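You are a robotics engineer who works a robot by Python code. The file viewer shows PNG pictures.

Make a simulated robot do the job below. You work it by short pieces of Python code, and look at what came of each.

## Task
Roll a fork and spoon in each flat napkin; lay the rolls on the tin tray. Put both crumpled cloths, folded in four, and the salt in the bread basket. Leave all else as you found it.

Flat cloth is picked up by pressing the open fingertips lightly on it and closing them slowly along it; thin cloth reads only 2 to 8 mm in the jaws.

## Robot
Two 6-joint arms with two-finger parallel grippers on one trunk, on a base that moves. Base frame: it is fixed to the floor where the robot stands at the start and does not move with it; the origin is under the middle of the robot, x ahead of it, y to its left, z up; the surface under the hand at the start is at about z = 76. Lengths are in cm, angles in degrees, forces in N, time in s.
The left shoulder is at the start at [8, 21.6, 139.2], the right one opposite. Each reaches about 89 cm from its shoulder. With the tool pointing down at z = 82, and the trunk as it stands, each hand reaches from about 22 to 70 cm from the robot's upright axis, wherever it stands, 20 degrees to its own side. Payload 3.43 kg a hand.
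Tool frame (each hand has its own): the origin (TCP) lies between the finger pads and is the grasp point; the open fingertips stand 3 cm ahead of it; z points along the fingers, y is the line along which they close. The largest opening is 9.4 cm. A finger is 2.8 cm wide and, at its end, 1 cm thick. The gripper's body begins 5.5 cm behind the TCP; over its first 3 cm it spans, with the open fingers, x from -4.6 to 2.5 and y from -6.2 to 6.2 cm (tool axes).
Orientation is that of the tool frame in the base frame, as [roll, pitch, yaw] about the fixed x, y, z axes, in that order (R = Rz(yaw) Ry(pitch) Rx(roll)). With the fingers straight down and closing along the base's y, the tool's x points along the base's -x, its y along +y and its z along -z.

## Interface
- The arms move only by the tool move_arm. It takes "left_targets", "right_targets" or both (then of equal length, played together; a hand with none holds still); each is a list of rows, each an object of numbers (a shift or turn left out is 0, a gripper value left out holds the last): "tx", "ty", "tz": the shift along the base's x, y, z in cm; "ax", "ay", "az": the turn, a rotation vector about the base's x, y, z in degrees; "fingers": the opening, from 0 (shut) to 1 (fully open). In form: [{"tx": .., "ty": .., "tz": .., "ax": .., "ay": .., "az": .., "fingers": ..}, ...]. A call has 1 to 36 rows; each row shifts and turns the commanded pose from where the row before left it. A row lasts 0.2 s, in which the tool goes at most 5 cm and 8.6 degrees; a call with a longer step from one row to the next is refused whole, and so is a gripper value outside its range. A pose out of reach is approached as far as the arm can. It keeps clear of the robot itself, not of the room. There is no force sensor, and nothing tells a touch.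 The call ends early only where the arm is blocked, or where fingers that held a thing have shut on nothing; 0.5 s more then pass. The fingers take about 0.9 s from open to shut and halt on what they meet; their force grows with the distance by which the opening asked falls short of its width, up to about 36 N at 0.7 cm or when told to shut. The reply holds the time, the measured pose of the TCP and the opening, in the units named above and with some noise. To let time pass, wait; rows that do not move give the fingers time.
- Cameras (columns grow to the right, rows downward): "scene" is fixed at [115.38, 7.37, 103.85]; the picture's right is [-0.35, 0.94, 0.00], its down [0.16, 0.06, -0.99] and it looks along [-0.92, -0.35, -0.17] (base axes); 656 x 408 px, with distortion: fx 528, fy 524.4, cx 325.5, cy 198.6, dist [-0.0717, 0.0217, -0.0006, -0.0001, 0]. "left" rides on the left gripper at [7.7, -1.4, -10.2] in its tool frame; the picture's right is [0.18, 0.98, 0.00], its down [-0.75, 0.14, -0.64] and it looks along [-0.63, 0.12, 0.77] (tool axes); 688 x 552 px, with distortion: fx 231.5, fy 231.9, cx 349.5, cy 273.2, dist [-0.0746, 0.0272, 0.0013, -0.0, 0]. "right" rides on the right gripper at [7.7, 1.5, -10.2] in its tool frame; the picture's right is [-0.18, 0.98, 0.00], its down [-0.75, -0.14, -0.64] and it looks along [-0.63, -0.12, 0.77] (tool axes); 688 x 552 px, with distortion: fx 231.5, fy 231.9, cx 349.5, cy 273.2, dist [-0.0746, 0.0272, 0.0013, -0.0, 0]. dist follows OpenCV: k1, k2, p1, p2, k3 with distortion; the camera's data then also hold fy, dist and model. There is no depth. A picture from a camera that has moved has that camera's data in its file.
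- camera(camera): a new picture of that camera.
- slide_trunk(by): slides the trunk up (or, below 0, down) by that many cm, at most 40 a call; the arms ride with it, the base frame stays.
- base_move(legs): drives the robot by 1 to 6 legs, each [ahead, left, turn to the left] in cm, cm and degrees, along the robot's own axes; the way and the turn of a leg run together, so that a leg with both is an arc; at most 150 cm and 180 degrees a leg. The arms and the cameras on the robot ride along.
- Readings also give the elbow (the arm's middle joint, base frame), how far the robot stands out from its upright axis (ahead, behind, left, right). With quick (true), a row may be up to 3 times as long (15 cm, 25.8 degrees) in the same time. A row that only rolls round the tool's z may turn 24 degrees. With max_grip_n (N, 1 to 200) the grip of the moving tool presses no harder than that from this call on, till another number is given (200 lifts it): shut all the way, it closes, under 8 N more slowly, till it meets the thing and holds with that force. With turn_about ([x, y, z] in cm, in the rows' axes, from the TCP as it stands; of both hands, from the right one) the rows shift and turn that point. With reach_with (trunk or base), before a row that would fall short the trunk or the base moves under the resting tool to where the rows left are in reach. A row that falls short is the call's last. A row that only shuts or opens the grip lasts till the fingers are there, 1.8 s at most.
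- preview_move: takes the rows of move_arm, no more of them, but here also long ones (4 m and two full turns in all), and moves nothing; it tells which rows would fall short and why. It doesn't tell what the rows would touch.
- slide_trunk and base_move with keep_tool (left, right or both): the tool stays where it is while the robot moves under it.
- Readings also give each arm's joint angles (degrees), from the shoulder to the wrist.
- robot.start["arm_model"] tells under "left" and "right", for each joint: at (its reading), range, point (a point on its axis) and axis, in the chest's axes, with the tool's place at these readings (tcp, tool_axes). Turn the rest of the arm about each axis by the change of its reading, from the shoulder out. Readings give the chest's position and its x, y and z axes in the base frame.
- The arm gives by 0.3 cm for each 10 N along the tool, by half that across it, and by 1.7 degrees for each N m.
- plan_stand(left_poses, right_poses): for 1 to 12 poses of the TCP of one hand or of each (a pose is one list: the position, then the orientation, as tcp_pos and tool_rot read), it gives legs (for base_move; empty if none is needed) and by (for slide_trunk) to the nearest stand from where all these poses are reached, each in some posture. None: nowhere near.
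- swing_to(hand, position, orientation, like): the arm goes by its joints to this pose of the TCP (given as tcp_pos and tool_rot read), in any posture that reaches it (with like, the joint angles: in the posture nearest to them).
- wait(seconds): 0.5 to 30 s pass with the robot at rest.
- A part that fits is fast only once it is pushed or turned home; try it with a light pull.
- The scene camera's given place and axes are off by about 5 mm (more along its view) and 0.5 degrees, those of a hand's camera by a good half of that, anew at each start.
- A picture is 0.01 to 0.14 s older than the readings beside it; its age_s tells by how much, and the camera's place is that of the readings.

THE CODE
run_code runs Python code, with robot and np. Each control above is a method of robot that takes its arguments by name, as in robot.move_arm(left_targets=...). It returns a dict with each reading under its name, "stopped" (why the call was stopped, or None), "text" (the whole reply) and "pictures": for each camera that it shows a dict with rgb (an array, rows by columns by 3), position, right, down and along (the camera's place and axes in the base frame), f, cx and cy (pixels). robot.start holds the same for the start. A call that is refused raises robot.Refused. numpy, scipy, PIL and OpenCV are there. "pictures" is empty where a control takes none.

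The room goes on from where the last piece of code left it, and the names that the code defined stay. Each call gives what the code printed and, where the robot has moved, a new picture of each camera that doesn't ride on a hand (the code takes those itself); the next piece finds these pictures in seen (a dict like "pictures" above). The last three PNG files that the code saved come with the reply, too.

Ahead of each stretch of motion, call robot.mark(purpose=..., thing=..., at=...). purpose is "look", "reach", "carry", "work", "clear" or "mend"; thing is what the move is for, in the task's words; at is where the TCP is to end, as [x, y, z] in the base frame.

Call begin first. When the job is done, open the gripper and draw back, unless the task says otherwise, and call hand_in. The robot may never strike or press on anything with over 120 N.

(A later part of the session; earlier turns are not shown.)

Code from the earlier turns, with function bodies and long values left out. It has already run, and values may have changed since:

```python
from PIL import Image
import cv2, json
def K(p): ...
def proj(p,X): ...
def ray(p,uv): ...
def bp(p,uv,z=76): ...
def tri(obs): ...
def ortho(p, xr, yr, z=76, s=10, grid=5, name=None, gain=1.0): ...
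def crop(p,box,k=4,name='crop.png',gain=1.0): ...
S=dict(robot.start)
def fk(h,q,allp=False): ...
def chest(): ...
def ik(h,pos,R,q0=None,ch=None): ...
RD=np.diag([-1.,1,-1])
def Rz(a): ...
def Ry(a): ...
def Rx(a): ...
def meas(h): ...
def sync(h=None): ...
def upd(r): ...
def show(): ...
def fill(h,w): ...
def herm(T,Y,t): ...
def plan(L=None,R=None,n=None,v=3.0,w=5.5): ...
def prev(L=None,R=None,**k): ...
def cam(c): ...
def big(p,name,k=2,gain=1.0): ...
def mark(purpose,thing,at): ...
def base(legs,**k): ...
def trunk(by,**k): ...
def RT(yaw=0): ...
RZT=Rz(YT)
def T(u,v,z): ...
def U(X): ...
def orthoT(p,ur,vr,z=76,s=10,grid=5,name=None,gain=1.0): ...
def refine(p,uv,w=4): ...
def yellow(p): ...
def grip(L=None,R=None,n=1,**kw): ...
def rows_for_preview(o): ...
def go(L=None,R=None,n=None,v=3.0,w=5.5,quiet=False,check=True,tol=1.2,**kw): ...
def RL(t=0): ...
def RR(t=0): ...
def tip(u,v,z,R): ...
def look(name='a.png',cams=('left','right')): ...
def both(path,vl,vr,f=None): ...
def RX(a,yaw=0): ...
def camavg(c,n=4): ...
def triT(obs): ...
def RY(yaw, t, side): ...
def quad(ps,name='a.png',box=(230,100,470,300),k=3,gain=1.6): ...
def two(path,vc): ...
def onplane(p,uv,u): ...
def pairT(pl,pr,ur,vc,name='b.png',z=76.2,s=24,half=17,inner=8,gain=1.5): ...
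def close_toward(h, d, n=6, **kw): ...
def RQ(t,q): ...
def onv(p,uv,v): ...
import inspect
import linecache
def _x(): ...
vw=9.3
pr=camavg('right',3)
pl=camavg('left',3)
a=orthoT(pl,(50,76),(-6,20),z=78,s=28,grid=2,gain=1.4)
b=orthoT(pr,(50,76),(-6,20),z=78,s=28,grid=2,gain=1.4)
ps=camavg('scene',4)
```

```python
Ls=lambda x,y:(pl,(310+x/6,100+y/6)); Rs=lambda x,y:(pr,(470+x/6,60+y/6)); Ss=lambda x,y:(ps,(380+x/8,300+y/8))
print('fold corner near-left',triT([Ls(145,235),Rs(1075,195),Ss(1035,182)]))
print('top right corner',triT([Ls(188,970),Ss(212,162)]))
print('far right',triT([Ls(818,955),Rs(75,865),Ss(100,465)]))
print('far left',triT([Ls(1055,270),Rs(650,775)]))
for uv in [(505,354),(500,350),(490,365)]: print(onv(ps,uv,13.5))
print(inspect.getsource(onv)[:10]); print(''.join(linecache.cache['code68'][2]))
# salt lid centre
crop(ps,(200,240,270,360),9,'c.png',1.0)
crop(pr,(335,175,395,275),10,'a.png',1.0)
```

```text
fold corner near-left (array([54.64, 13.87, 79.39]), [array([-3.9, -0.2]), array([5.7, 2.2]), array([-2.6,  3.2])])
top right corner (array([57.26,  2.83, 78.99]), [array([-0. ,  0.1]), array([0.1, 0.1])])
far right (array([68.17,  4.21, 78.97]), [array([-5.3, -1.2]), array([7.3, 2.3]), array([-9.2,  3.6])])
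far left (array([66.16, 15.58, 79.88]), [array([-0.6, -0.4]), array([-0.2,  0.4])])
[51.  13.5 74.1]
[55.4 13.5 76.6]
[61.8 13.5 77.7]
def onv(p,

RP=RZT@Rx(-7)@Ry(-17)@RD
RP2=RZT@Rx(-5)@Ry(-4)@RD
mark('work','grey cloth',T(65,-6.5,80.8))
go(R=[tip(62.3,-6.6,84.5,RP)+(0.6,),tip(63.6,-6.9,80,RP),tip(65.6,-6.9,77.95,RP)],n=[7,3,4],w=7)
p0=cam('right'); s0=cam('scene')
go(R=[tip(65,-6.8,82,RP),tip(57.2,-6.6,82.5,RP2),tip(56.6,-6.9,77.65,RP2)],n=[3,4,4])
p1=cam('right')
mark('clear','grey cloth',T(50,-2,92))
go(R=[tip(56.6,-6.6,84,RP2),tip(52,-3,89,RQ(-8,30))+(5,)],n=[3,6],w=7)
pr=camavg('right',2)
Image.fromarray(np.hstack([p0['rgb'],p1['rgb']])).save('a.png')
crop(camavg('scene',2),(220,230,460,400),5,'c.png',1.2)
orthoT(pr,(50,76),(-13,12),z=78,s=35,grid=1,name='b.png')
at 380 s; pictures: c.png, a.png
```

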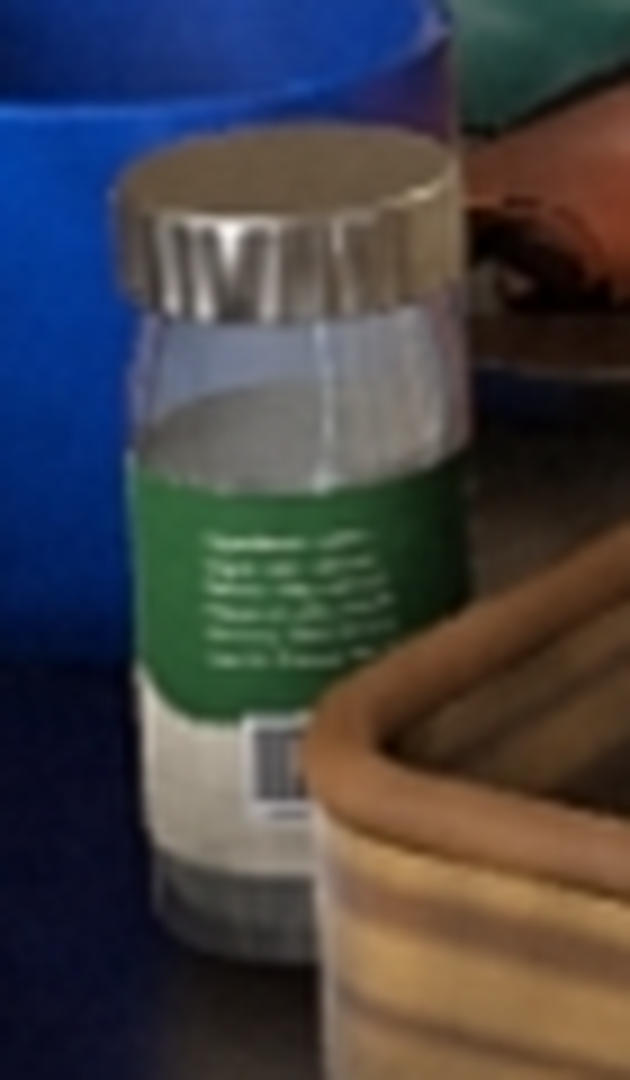

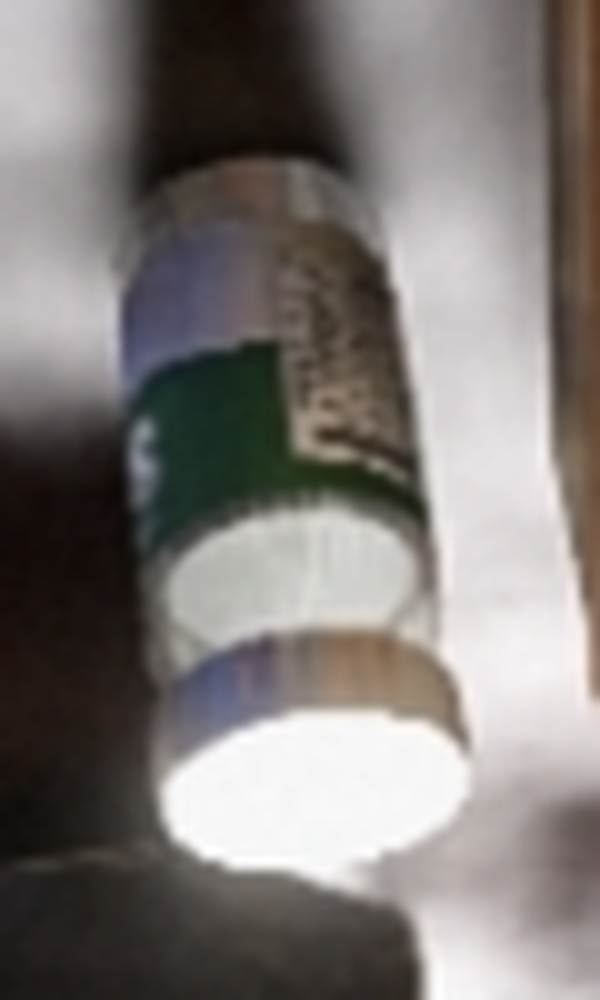

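```python
print('lid',triT([(pr,(366.5,254)),(ps,(232,259.1))]))
a=orthoT(pl,(46,60),(-13,19),z=76.9,s=40,grid=1,gain=1.4); b=orthoT(pr,(46,60),(-13,19),z=76.9,s=40,grid=1,gain=1.4)
Image.fromarray(np.vstack([a,b])).save('b.png')
def RW(yaw,t): return RZT@Rz(yaw)@Ry(t)@RD
for P_,R_ in [(T(63,-19.5,91),RW(55,-30)),(T(65.7,-15.9,85),RW(0,-28)),(T(65.7,-15.9,93),RW(0,-28)),(T(53.4,-4.5,93),RW(0,-28)),(T(53.4,-4.5,86),RW(0,-28))]: print(ik('right',P_,R_))
```

```text
lid (array([ 65.51, -15.9 ,  85.98]), [array([-1.1,  1.5]), array([1.8, 1.3])])
(array([ 14.,  34.,   0.,  59.,  28., -82., -70.]), 0.0)
(array([  1.,  30.,   0.,  55.,   1., -57.,  -1.]), 0.0)
(array([  1.,  29.,   0.,  72.,   1., -72.,  -1.]), 0.0)
(array([-14.,  11.,   0.,  99.,  -7., -82.,  14.]), 0.0)
(array([-14.,   9.,   0.,  88.,  -7., -70.,  15.]), 0.0)
at 380 s; pictures: b.png
```

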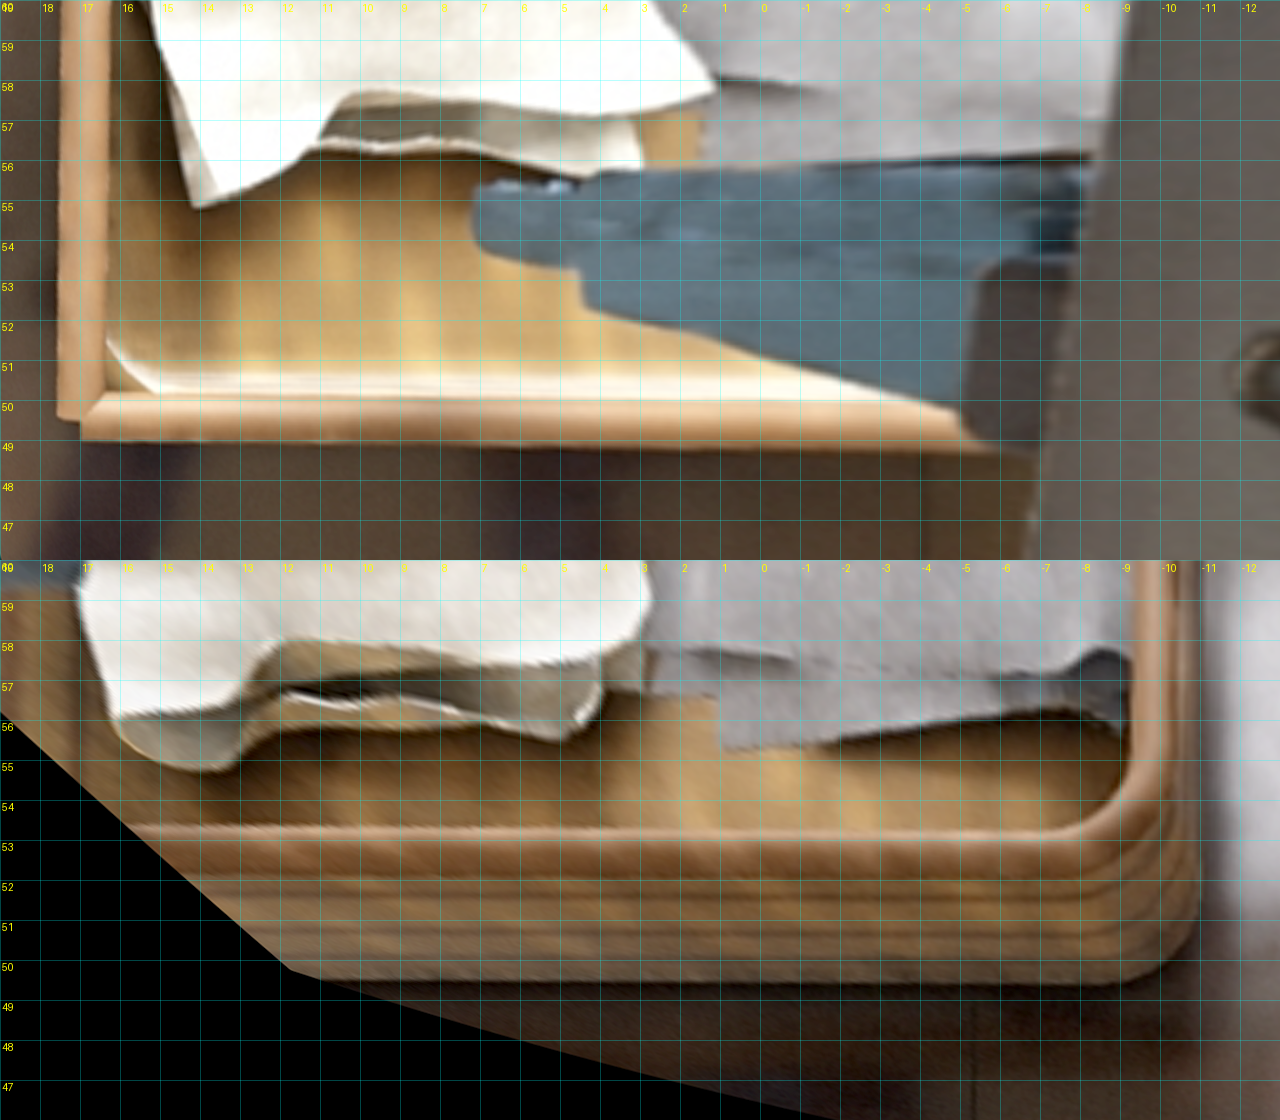

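```python
mark('reach','salt',T(65.6,-15.9,85))
go(L=[(T(48,11.5,91),RL(-10),4),(T(38,20,91),RL(-5),6)],R=[(T(56.5,-19,94),RW(27,-28),6.2),(T(63,-19.3,91),RW(52,-30),6.0)],n=[4,5],w=8)
pr=camavg('right',5)
big(pr,'a.png',2,1.3)
uv=proj(pr,np.array([T(65.6,-15.9,82)]))[0]; print(uv)
x,y=int(uv[0]),int(uv[1])
crop(pr,(x-60,y-70,x+60,y+70),7,'b.png',1.5).rotate(180).save('b.png')
```

```text
left [40.1  15.16 90.97] [174.9, 0.1, 82.7] open 5.98 q [-14.3, -1.2, 0.0, 113.5, -1.2, -107.3, -76.7] err [-0.08  0.01 -0.03] 0.2
right [ 60.11 -26.99  91.06] [179.7, 30.1, -135.2] open 5.96 q [13.7, 32.6, 0.0, 60.9, 27.6, -81.2, -66.6] err [-0.02 -0.05  0.06] 0.3
t 383.0 stopped None base [-3.45, 7.17, -6.6] chest [-3.67, 7.07, 139.08]
[347.75880262 187.63635412]
at 383 s; pictures: scene, a.png, b.png
```

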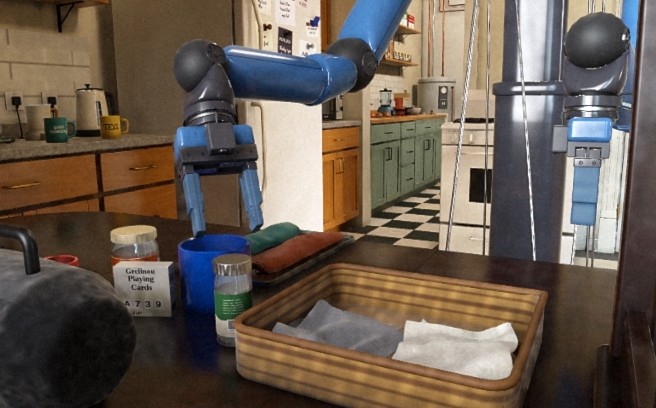

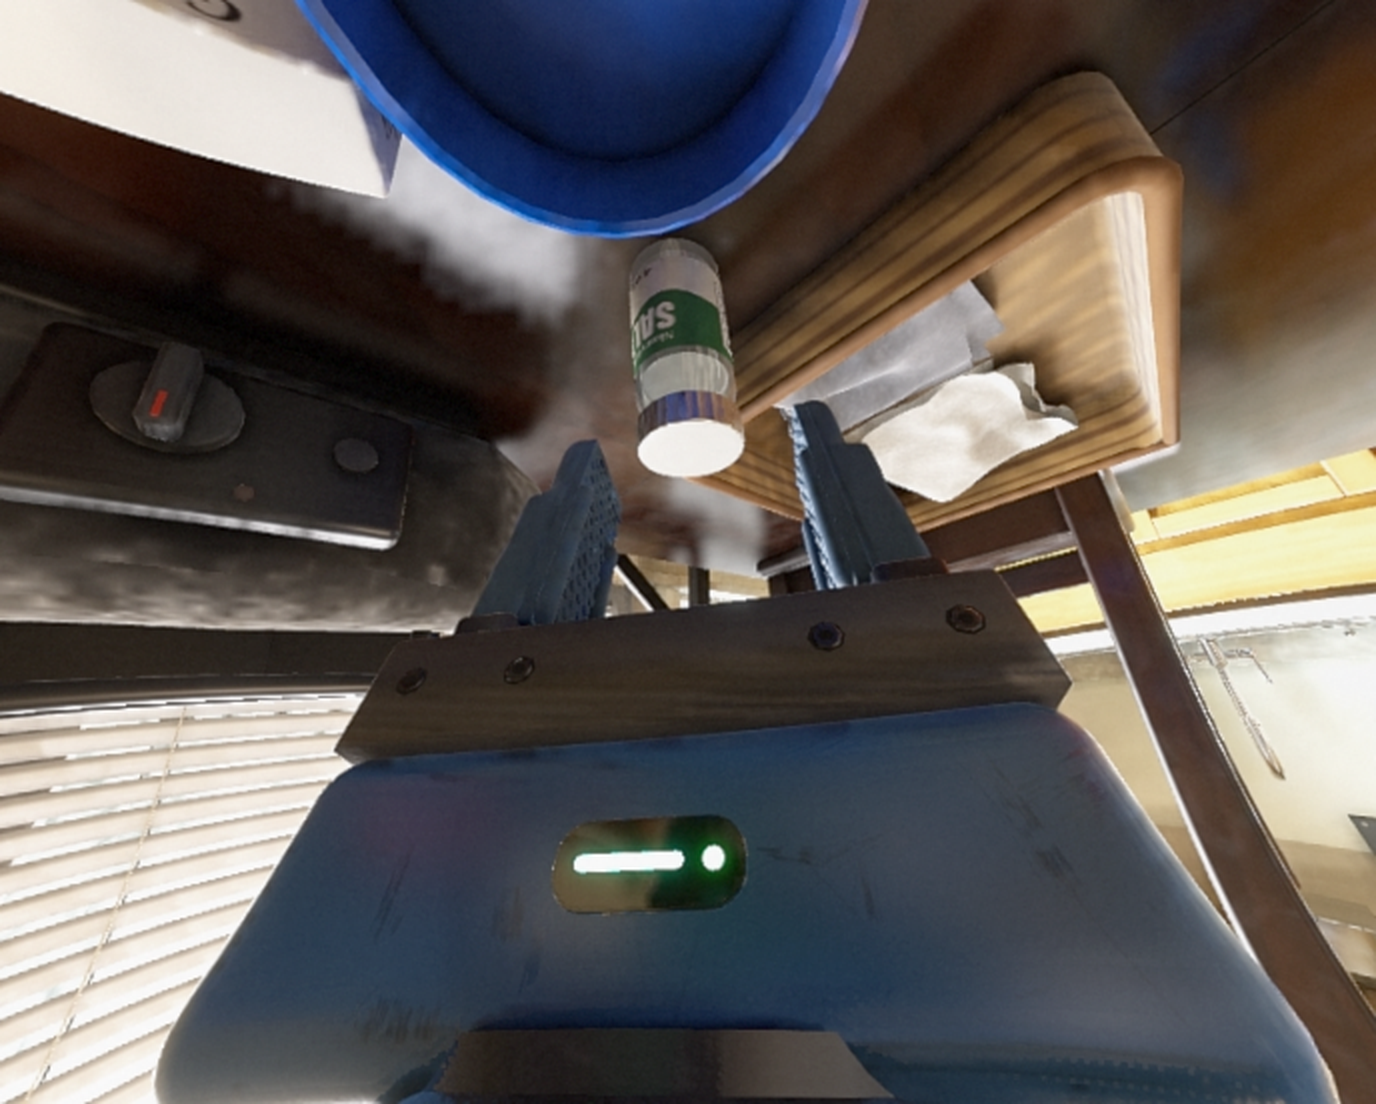

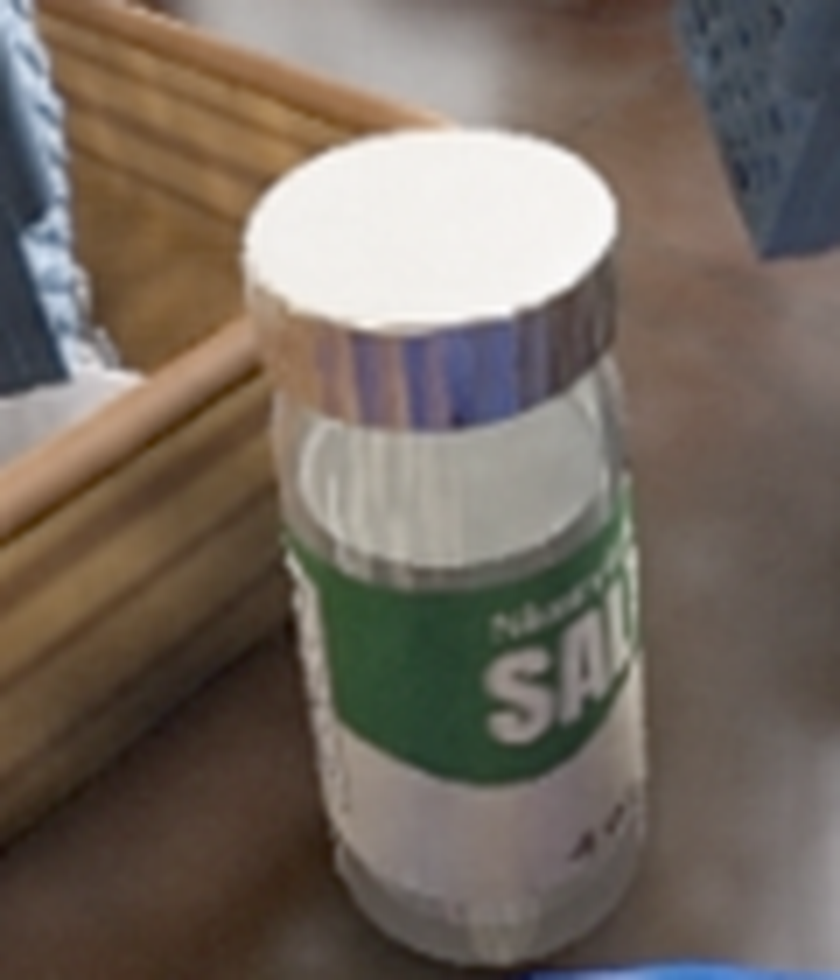

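```python
print(triT([(pr,(345.5,223.5)),(ps,(232,259.1))]))
for z in(85.8,86.0,86.2): print(U(bp(pr,[(345,223),(318.5,226),(371.5,219)],z)))
J=np.array([65.5,-15.85])
Rg=RW(0,-28)
go(R=[(T(63.6,-16.6,90),RW(15,-28),6.0),(T(64.2,J[1],87.7),Rg,5.9)],n=[5,3],w=8)
pr2=camavg('right',2)
print(U(pr2['position']))
uv=proj(pr2,np.array([T(J[0]+2.2*np.cos(a),J[1]+2.2*np.sin(a),86.0) for a in np.arange(0,6.28,.5)]))
im=np.array(crop(pr2,(260,80,460,320),4,'a.png',1.3))
for a_,b_ in uv: cv2.circle(im,(int((a_+.5-260)*4),int((b_+.5-80)*4)),3,(255,0,0),-1)
Image.fromarray(im).save('a.png')
crop(camavg('scene',2),(170,190,310,370),5,'c.png',1.0)
```

```text
(array([ 65.41, -16.53,  85.98]), [array([3.2, 0.2]), array([-2.1,  0.4])])
[[ 65.74 -16.55  85.8 ]
 [ 67.26 -18.03  85.8 ]
 [ 64.12 -15.19  85.8 ]]
[[ 65.52 -16.77  86.  ]
 [ 67.01 -18.23  86.  ]
 [ 63.93 -15.44  86.  ]]
[[ 65.3  -16.99  86.2 ]
 [ 66.76 -18.42  86.2 ]
 [ 63.74 -15.68  86.2 ]]
left [40.11 15.15 90.96] [175.0, 0.1, 82.7] open 5.98 q [-14.3, -1.1, 0.0, 113.4, -1.2, -107.4, -76.7] err [-0.07  0.   -0.04] 0.2
right [ 61.79 -23.69  87.72] [179.8, 27.8, 172.9] open 5.96 q [1.5, 25.9, 0.0, 66.7, 0.8, -64.9, -1.3] err [ 0.04 -0.03  0.02] 0.3
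t 385.3 stopped None base [-3.45, 7.17, -6.6] chest [-3.66, 7.09, 139.08]
[ 52.66 -14.41  93.06]
at 385 s; pictures: scene, a.png, c.png
```

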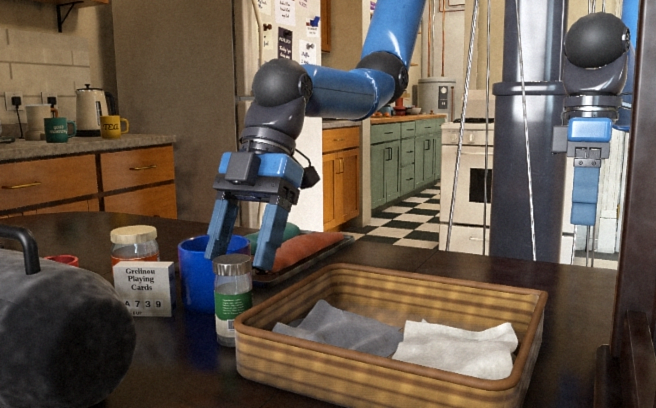

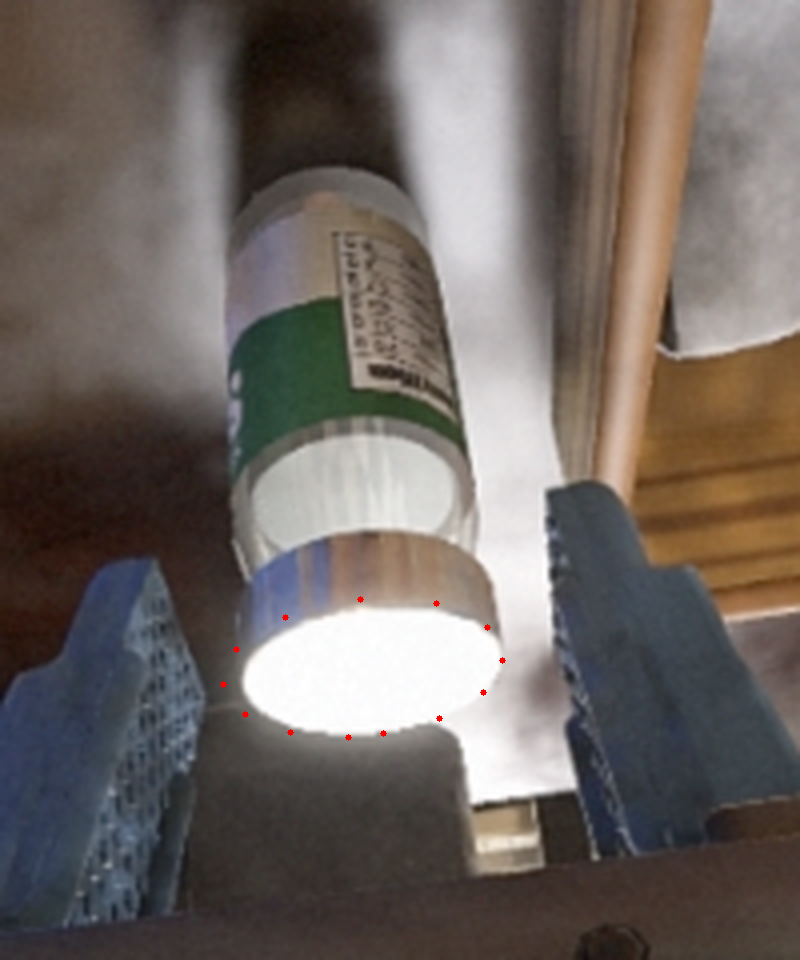

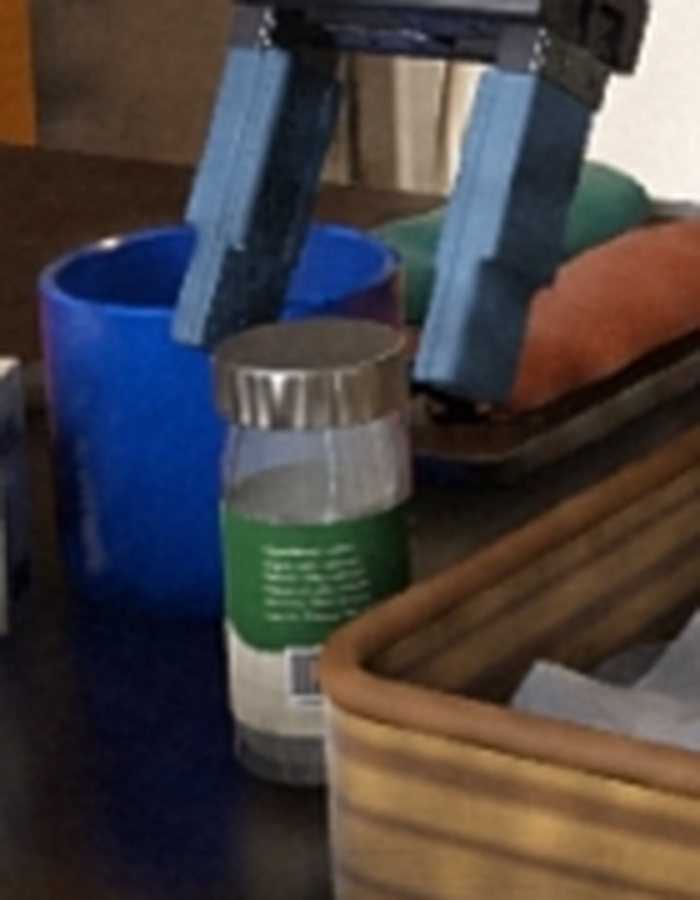

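```python
print(triT([(pr,(345.5,223.5)),(pr2,(353,247.5))]))
print(triT([(pr,(345.5,223.5)),(pr2,(353,247.5)),(ps,(232,259.1))]))
# base of the jar: nearest point of the foot in both close views
print(U(bp(pr2,[(343,121.5)],76.15)),U(bp(pr,[(336,119)],76.15)))
p_,R_=meas('right'); o_=S['right_opening']/2
uv=proj(pr2,np.array([p_+R_@np.array([1.4,s*o_,3]) for s in(-1,1)])); print(uv,'seen',(260+155/4,80+560/4),(260+546/4,80+492/4))
```

```text
(array([ 66.48, -15.83,  85.25]), [array([-0. ,  1.1]), array([-0.6, -1.2])])
(array([ 65.77, -16.04,  85.86]), [array([4.5, 2.7]), array([-4.7,  2.2]), array([-0.6,  2.7])])
[[ 63.75 -15.23  76.15]] [[ 64.26 -17.79  76.15]]
[[299.14789419 226.2160444 ]
 [393.34914941 209.98818102]] seen (298.75, 220.0) (396.5, 203.0)
at 385 s; pictures: none, as the robot has not moved
```

```python
print(U(bp(pr2,[(410,187.5),(420,120)],82)))
mark('reach','salt',T(66.2,-15.8,84.4))
go(R=[(T(66.2,-15.8,84.4),Rg,5.5)],n=[4],quiet=True)
grip(R=0,max_grip_n=22)
show()
pr3=camavg('right',2)
crop(pr3,(240,60,480,340),4,'a.png',1.3)
crop(camavg('scene',2),(170,190,310,370),5,'c.png',1.0)
```

```text
[[ 65.48 -11.32  82.  ]
 [ 60.65 -11.15  82.  ]]
grip 5.98 4.72 None
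left [40.11 15.16 90.97] [174.9, 0.1, 82.7] open 5.98 q [-14.3, -1.1, 0.0, 113.4, -1.2, -107.4, -76.7] err [-0.07  0.01 -0.03] 0.2
right [ 63.72 -23.91  84.41] [179.7, 27.7, 172.9] open 4.72 q [1.5, 31.2, 0.0, 52.0, 1.0, -55.5, -1.5] err [-0.02 -0.05  0.01] 0.4
t 387.2 stopped None base [-3.45, 7.17, -6.6] chest [-3.67, 7.09, 139.08]
at 387 s; pictures: scene, a.png, c.png
```

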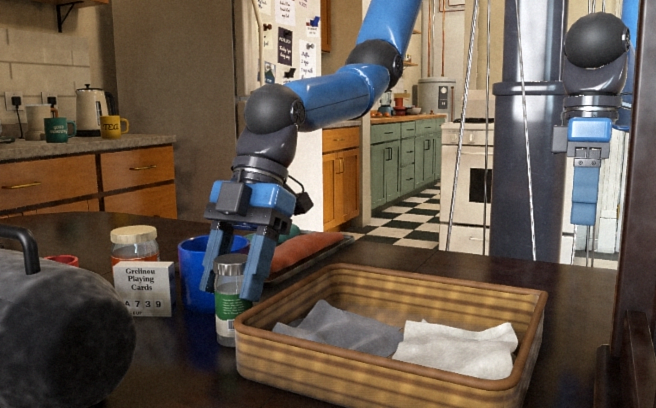

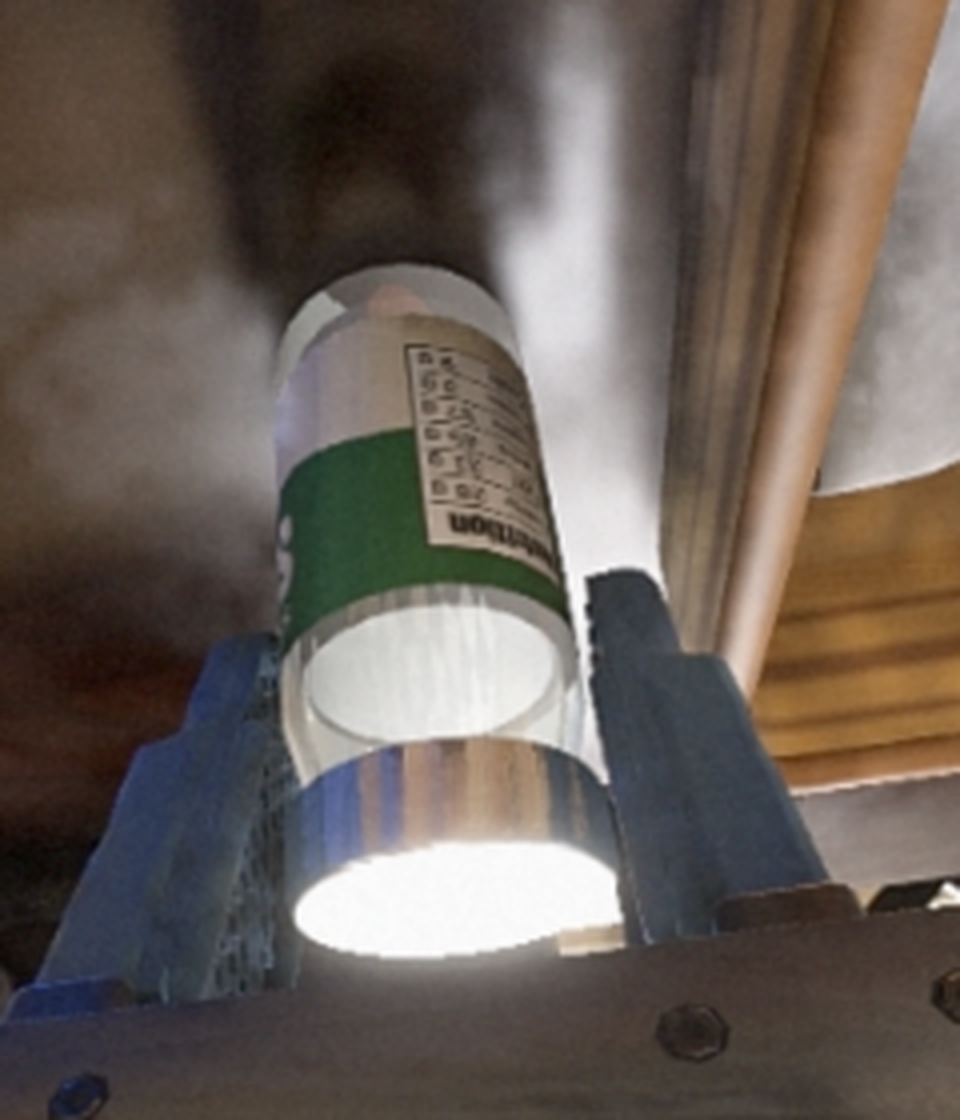

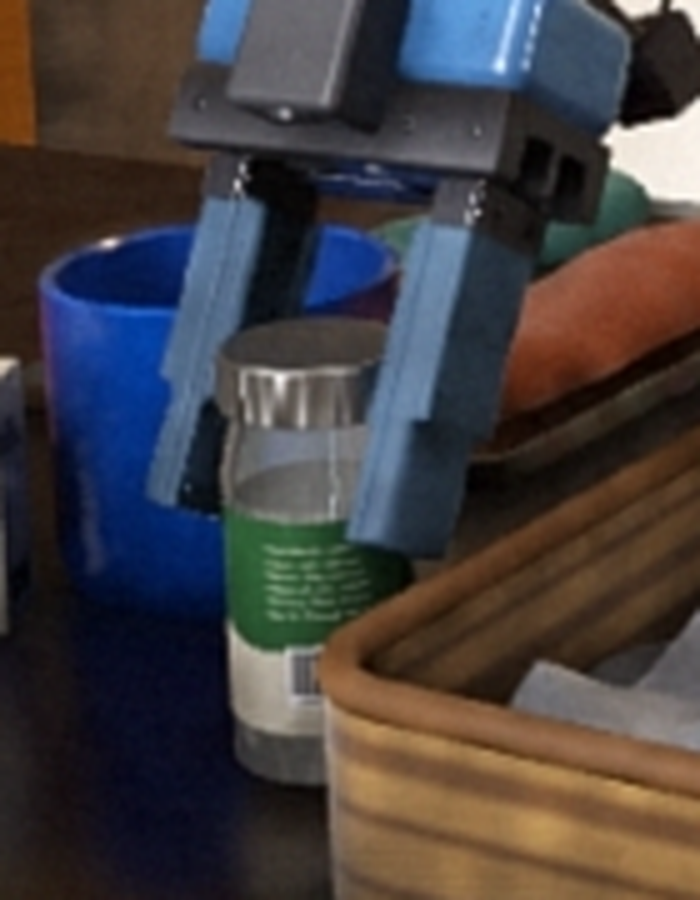

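```python
r=robot.camera(camera='right'); print(r['text'][:900])
print(U(bp(pr3,[(240+400/4-.5,60+262/4-.5)],76.15)))
```

```text
taken
[[ 63.68 -15.3   76.15]]
at 387 s; pictures: none, as the robot has not moved
```

```python
mark('carry','salt',T(53.4,2.2,85.1))
go(R=[(T(65.7,-15.6,91.6),Rg),(T(59.5,-7,93.2),Rg),(T(53.6,2.2,92.0),Rg),(T(53.45,2.2,87.5),Rg)],n=[4,4,4,3])
pr4=camavg('right',2); pl4=camavg('left',2)
Image.fromarray(np.hstack([crop(pr4,(200,0,540,340),2,'a.png',1.3),crop(pl4,(340,100,680,440),2,'a.png',1.3)])).save('a.png')
crop(camavg('scene',2),(300,190,560,390),5,'c.png',1.0)
```

```text
left [40.12 15.15 90.96] [175.0, 0.1, 82.7] open 5.98 q [-14.3, -1.1, 0.0, 113.4, -1.2, -107.4, -76.7] err [-0.06  0.   -0.04] 0.2
right [53.32 -4.42 87.5 ] [179.9, 27.8, 172.8] open 4.71 q [-22.7, 13.1, 0.0, 85.4, -10.9, -72.9, 23.9] err [0.01 0.   0.  ] 0.2
t 390.7 stopped None base [-3.45, 7.17, -6.6] chest [-3.65, 7.08, 139.08]
at 391 s; pictures: scene, a.png, c.png
```

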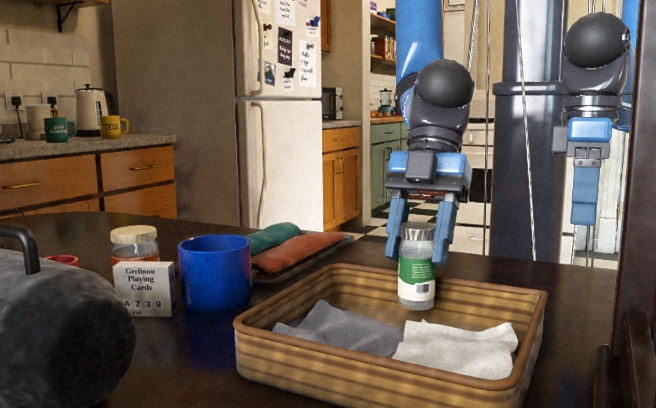

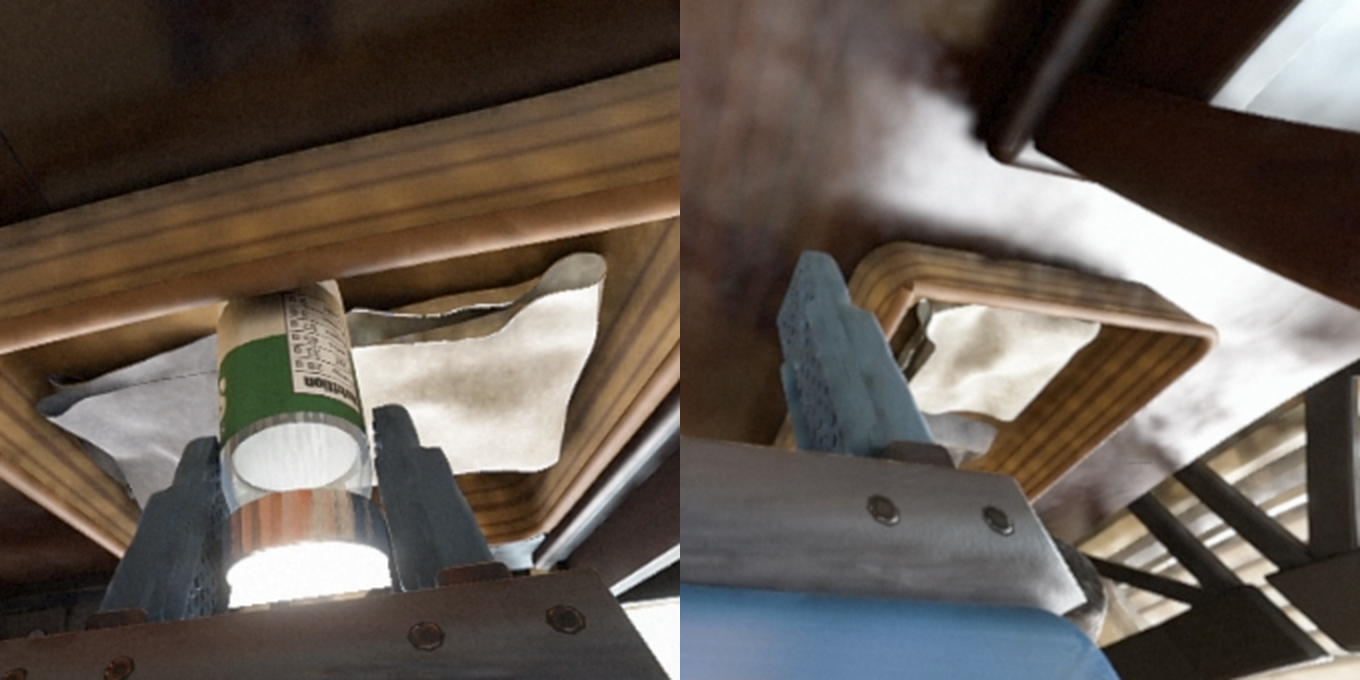

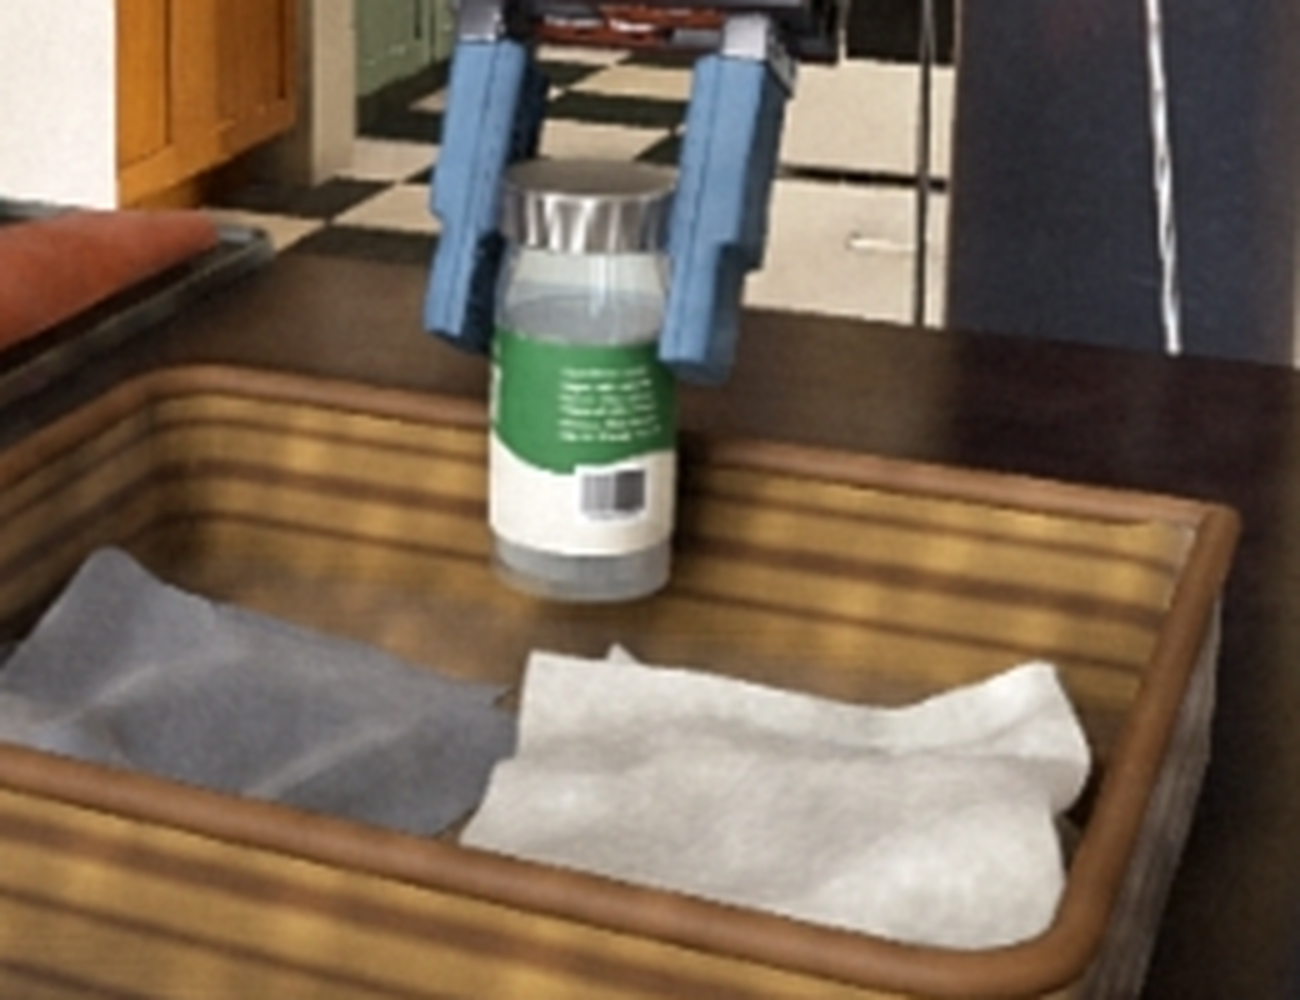

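```python
go(R=[(T(53.45,2.2,85.6),Rg),(T(53.45,2.2,84.95),Rg)],n=[2,2])
pr5=camavg('right',2)
crop(pr5,(240,100,480,340),4,'a.png',1.3)
crop(camavg('scene',2),(340,200,500,360),7,'c.png',1.0)
```

```text
left [40.11 15.15 90.97] [174.9, 0.1, 82.7] open 5.98 q [-14.3, -1.1, 0.0, 113.4, -1.2, -107.4, -76.7] err [-0.07  0.   -0.03] 0.2
right [53.29 -4.4  85.01] [179.9, 27.8, 172.8] open 4.71 q [-22.7, 13.1, 0.0, 81.0, -11.3, -68.5, 24.9] err [-0.02  0.02  0.06] 0.2
t 392.0 stopped None base [-3.45, 7.17, -6.6] chest [-3.67, 7.09, 139.08]
at 392 s; pictures: scene, a.png, c.png
```

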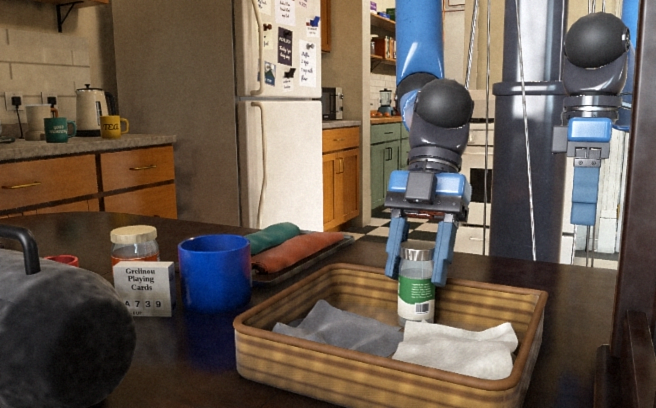

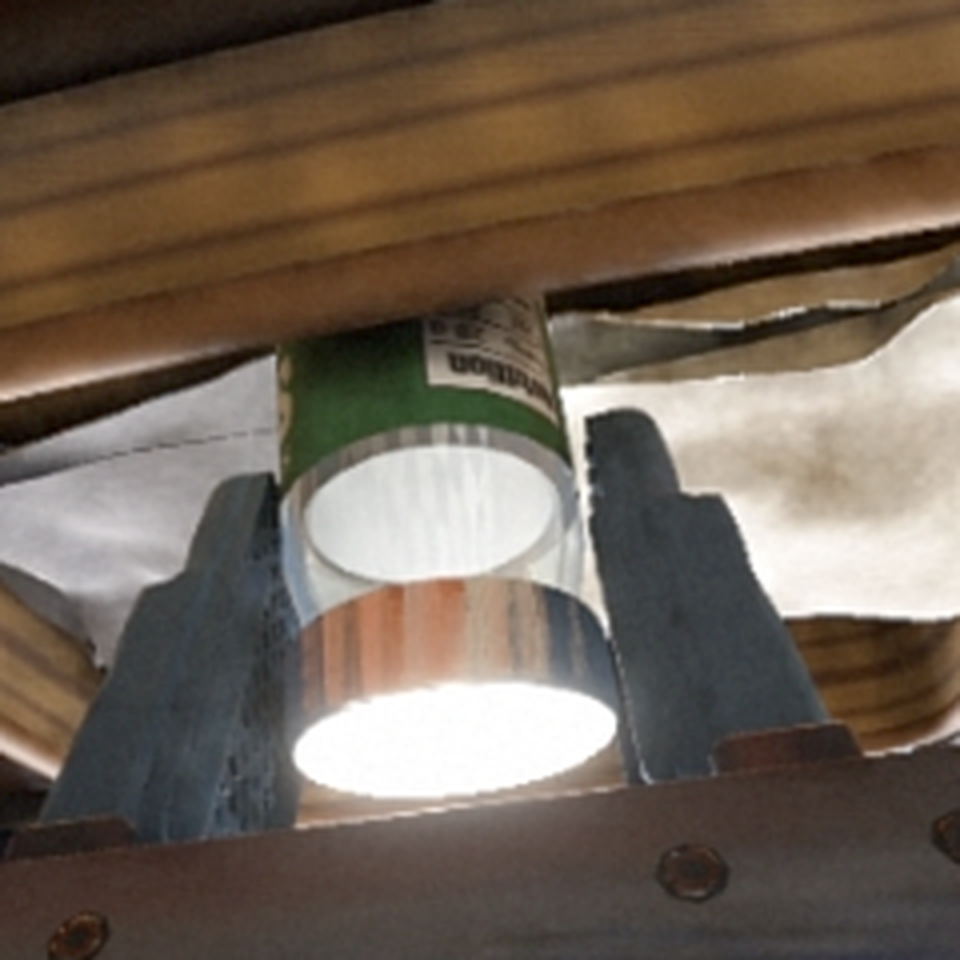

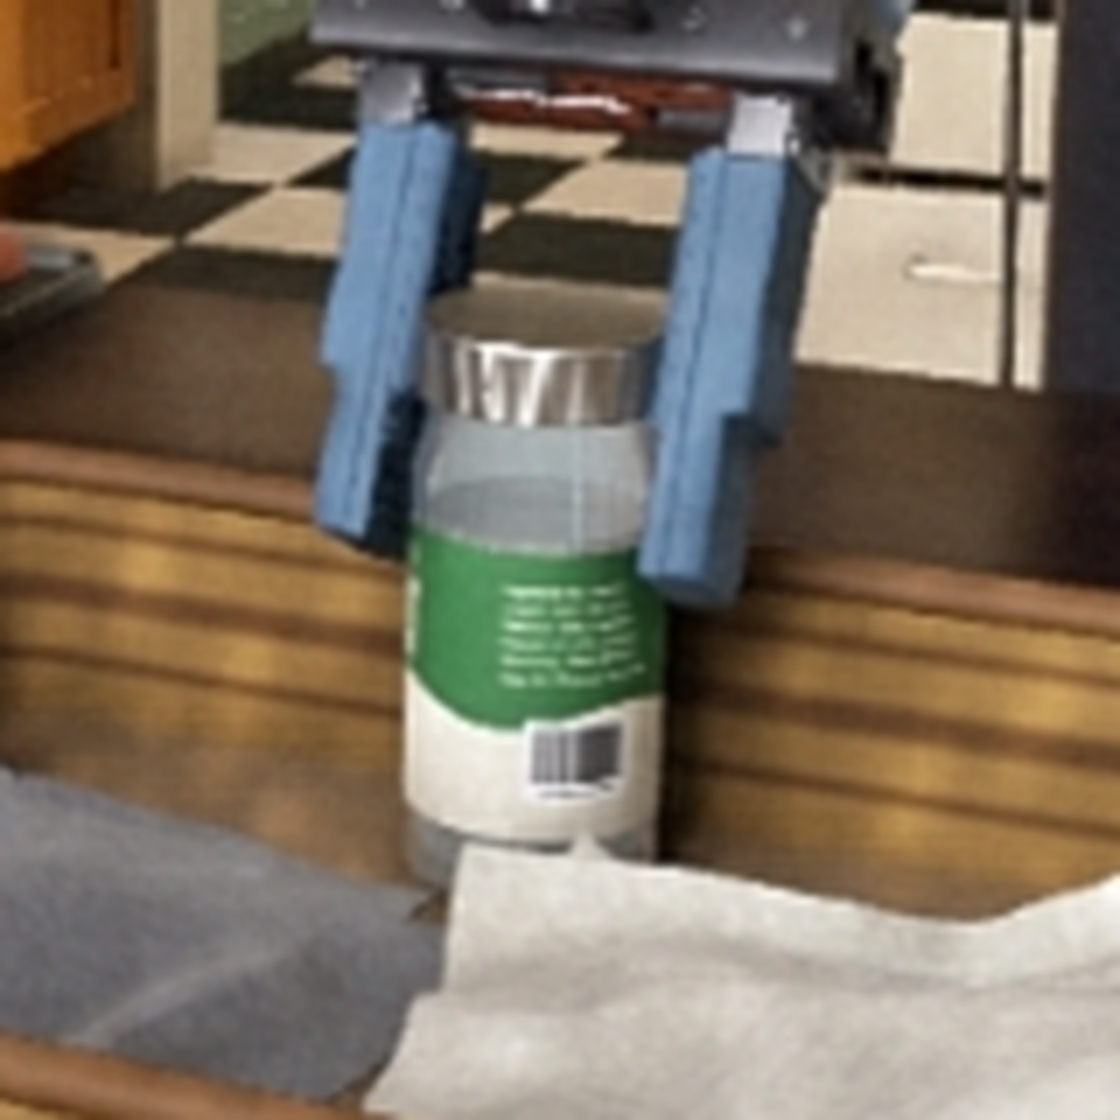

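```python
mark('clear','salt',T(40,-14,96))
go(R=[(T(53.45,2.2,84.87),Rg,5.4),(T(53.45,2.2,84.87),Rg,6.6)],n=[2,3],quiet=True)
go(R=[(T(50.8,2.2,90.5),Rg,6.8),(T(45,-5,95),RW(0,-26),7.2),(T(40,-14,96),RW(0,-23),7.5)],n=[3,4,4])
pr=camavg('right',3); pl=camavg('left',3); ps=camavg('scene',3)
big(pr,'a.png',2,1.3)
crop(ps,(200,200,600,408),3,'c.png',1.1)
orthoT(pr,(14,78),(-46,22),z=77.5,s=16,grid=5,name='b.png',gain=1.3)
```

```text
left [40.1  15.16 90.97] [174.9, 0.1, 82.7] open 5.98 q [-14.3, -1.1, 0.0, 113.4, -1.2, -107.4, -76.7] err [-0.08  0.01 -0.03] 0.2
right [ 37.86 -18.83  95.96] [180.0, 23.1, 173.0] open 7.51 q [-1.5, -7.9, 0.0, 126.9, -0.7, -95.9, 1.5] err [-0.1   0.01 -0.04] 0.1
t 396.3 stopped None base [-3.45, 7.17, -6.6] chest [-3.68, 7.1, 139.08]
at 396 s; pictures: scene, a.png, c.png, b.png
```

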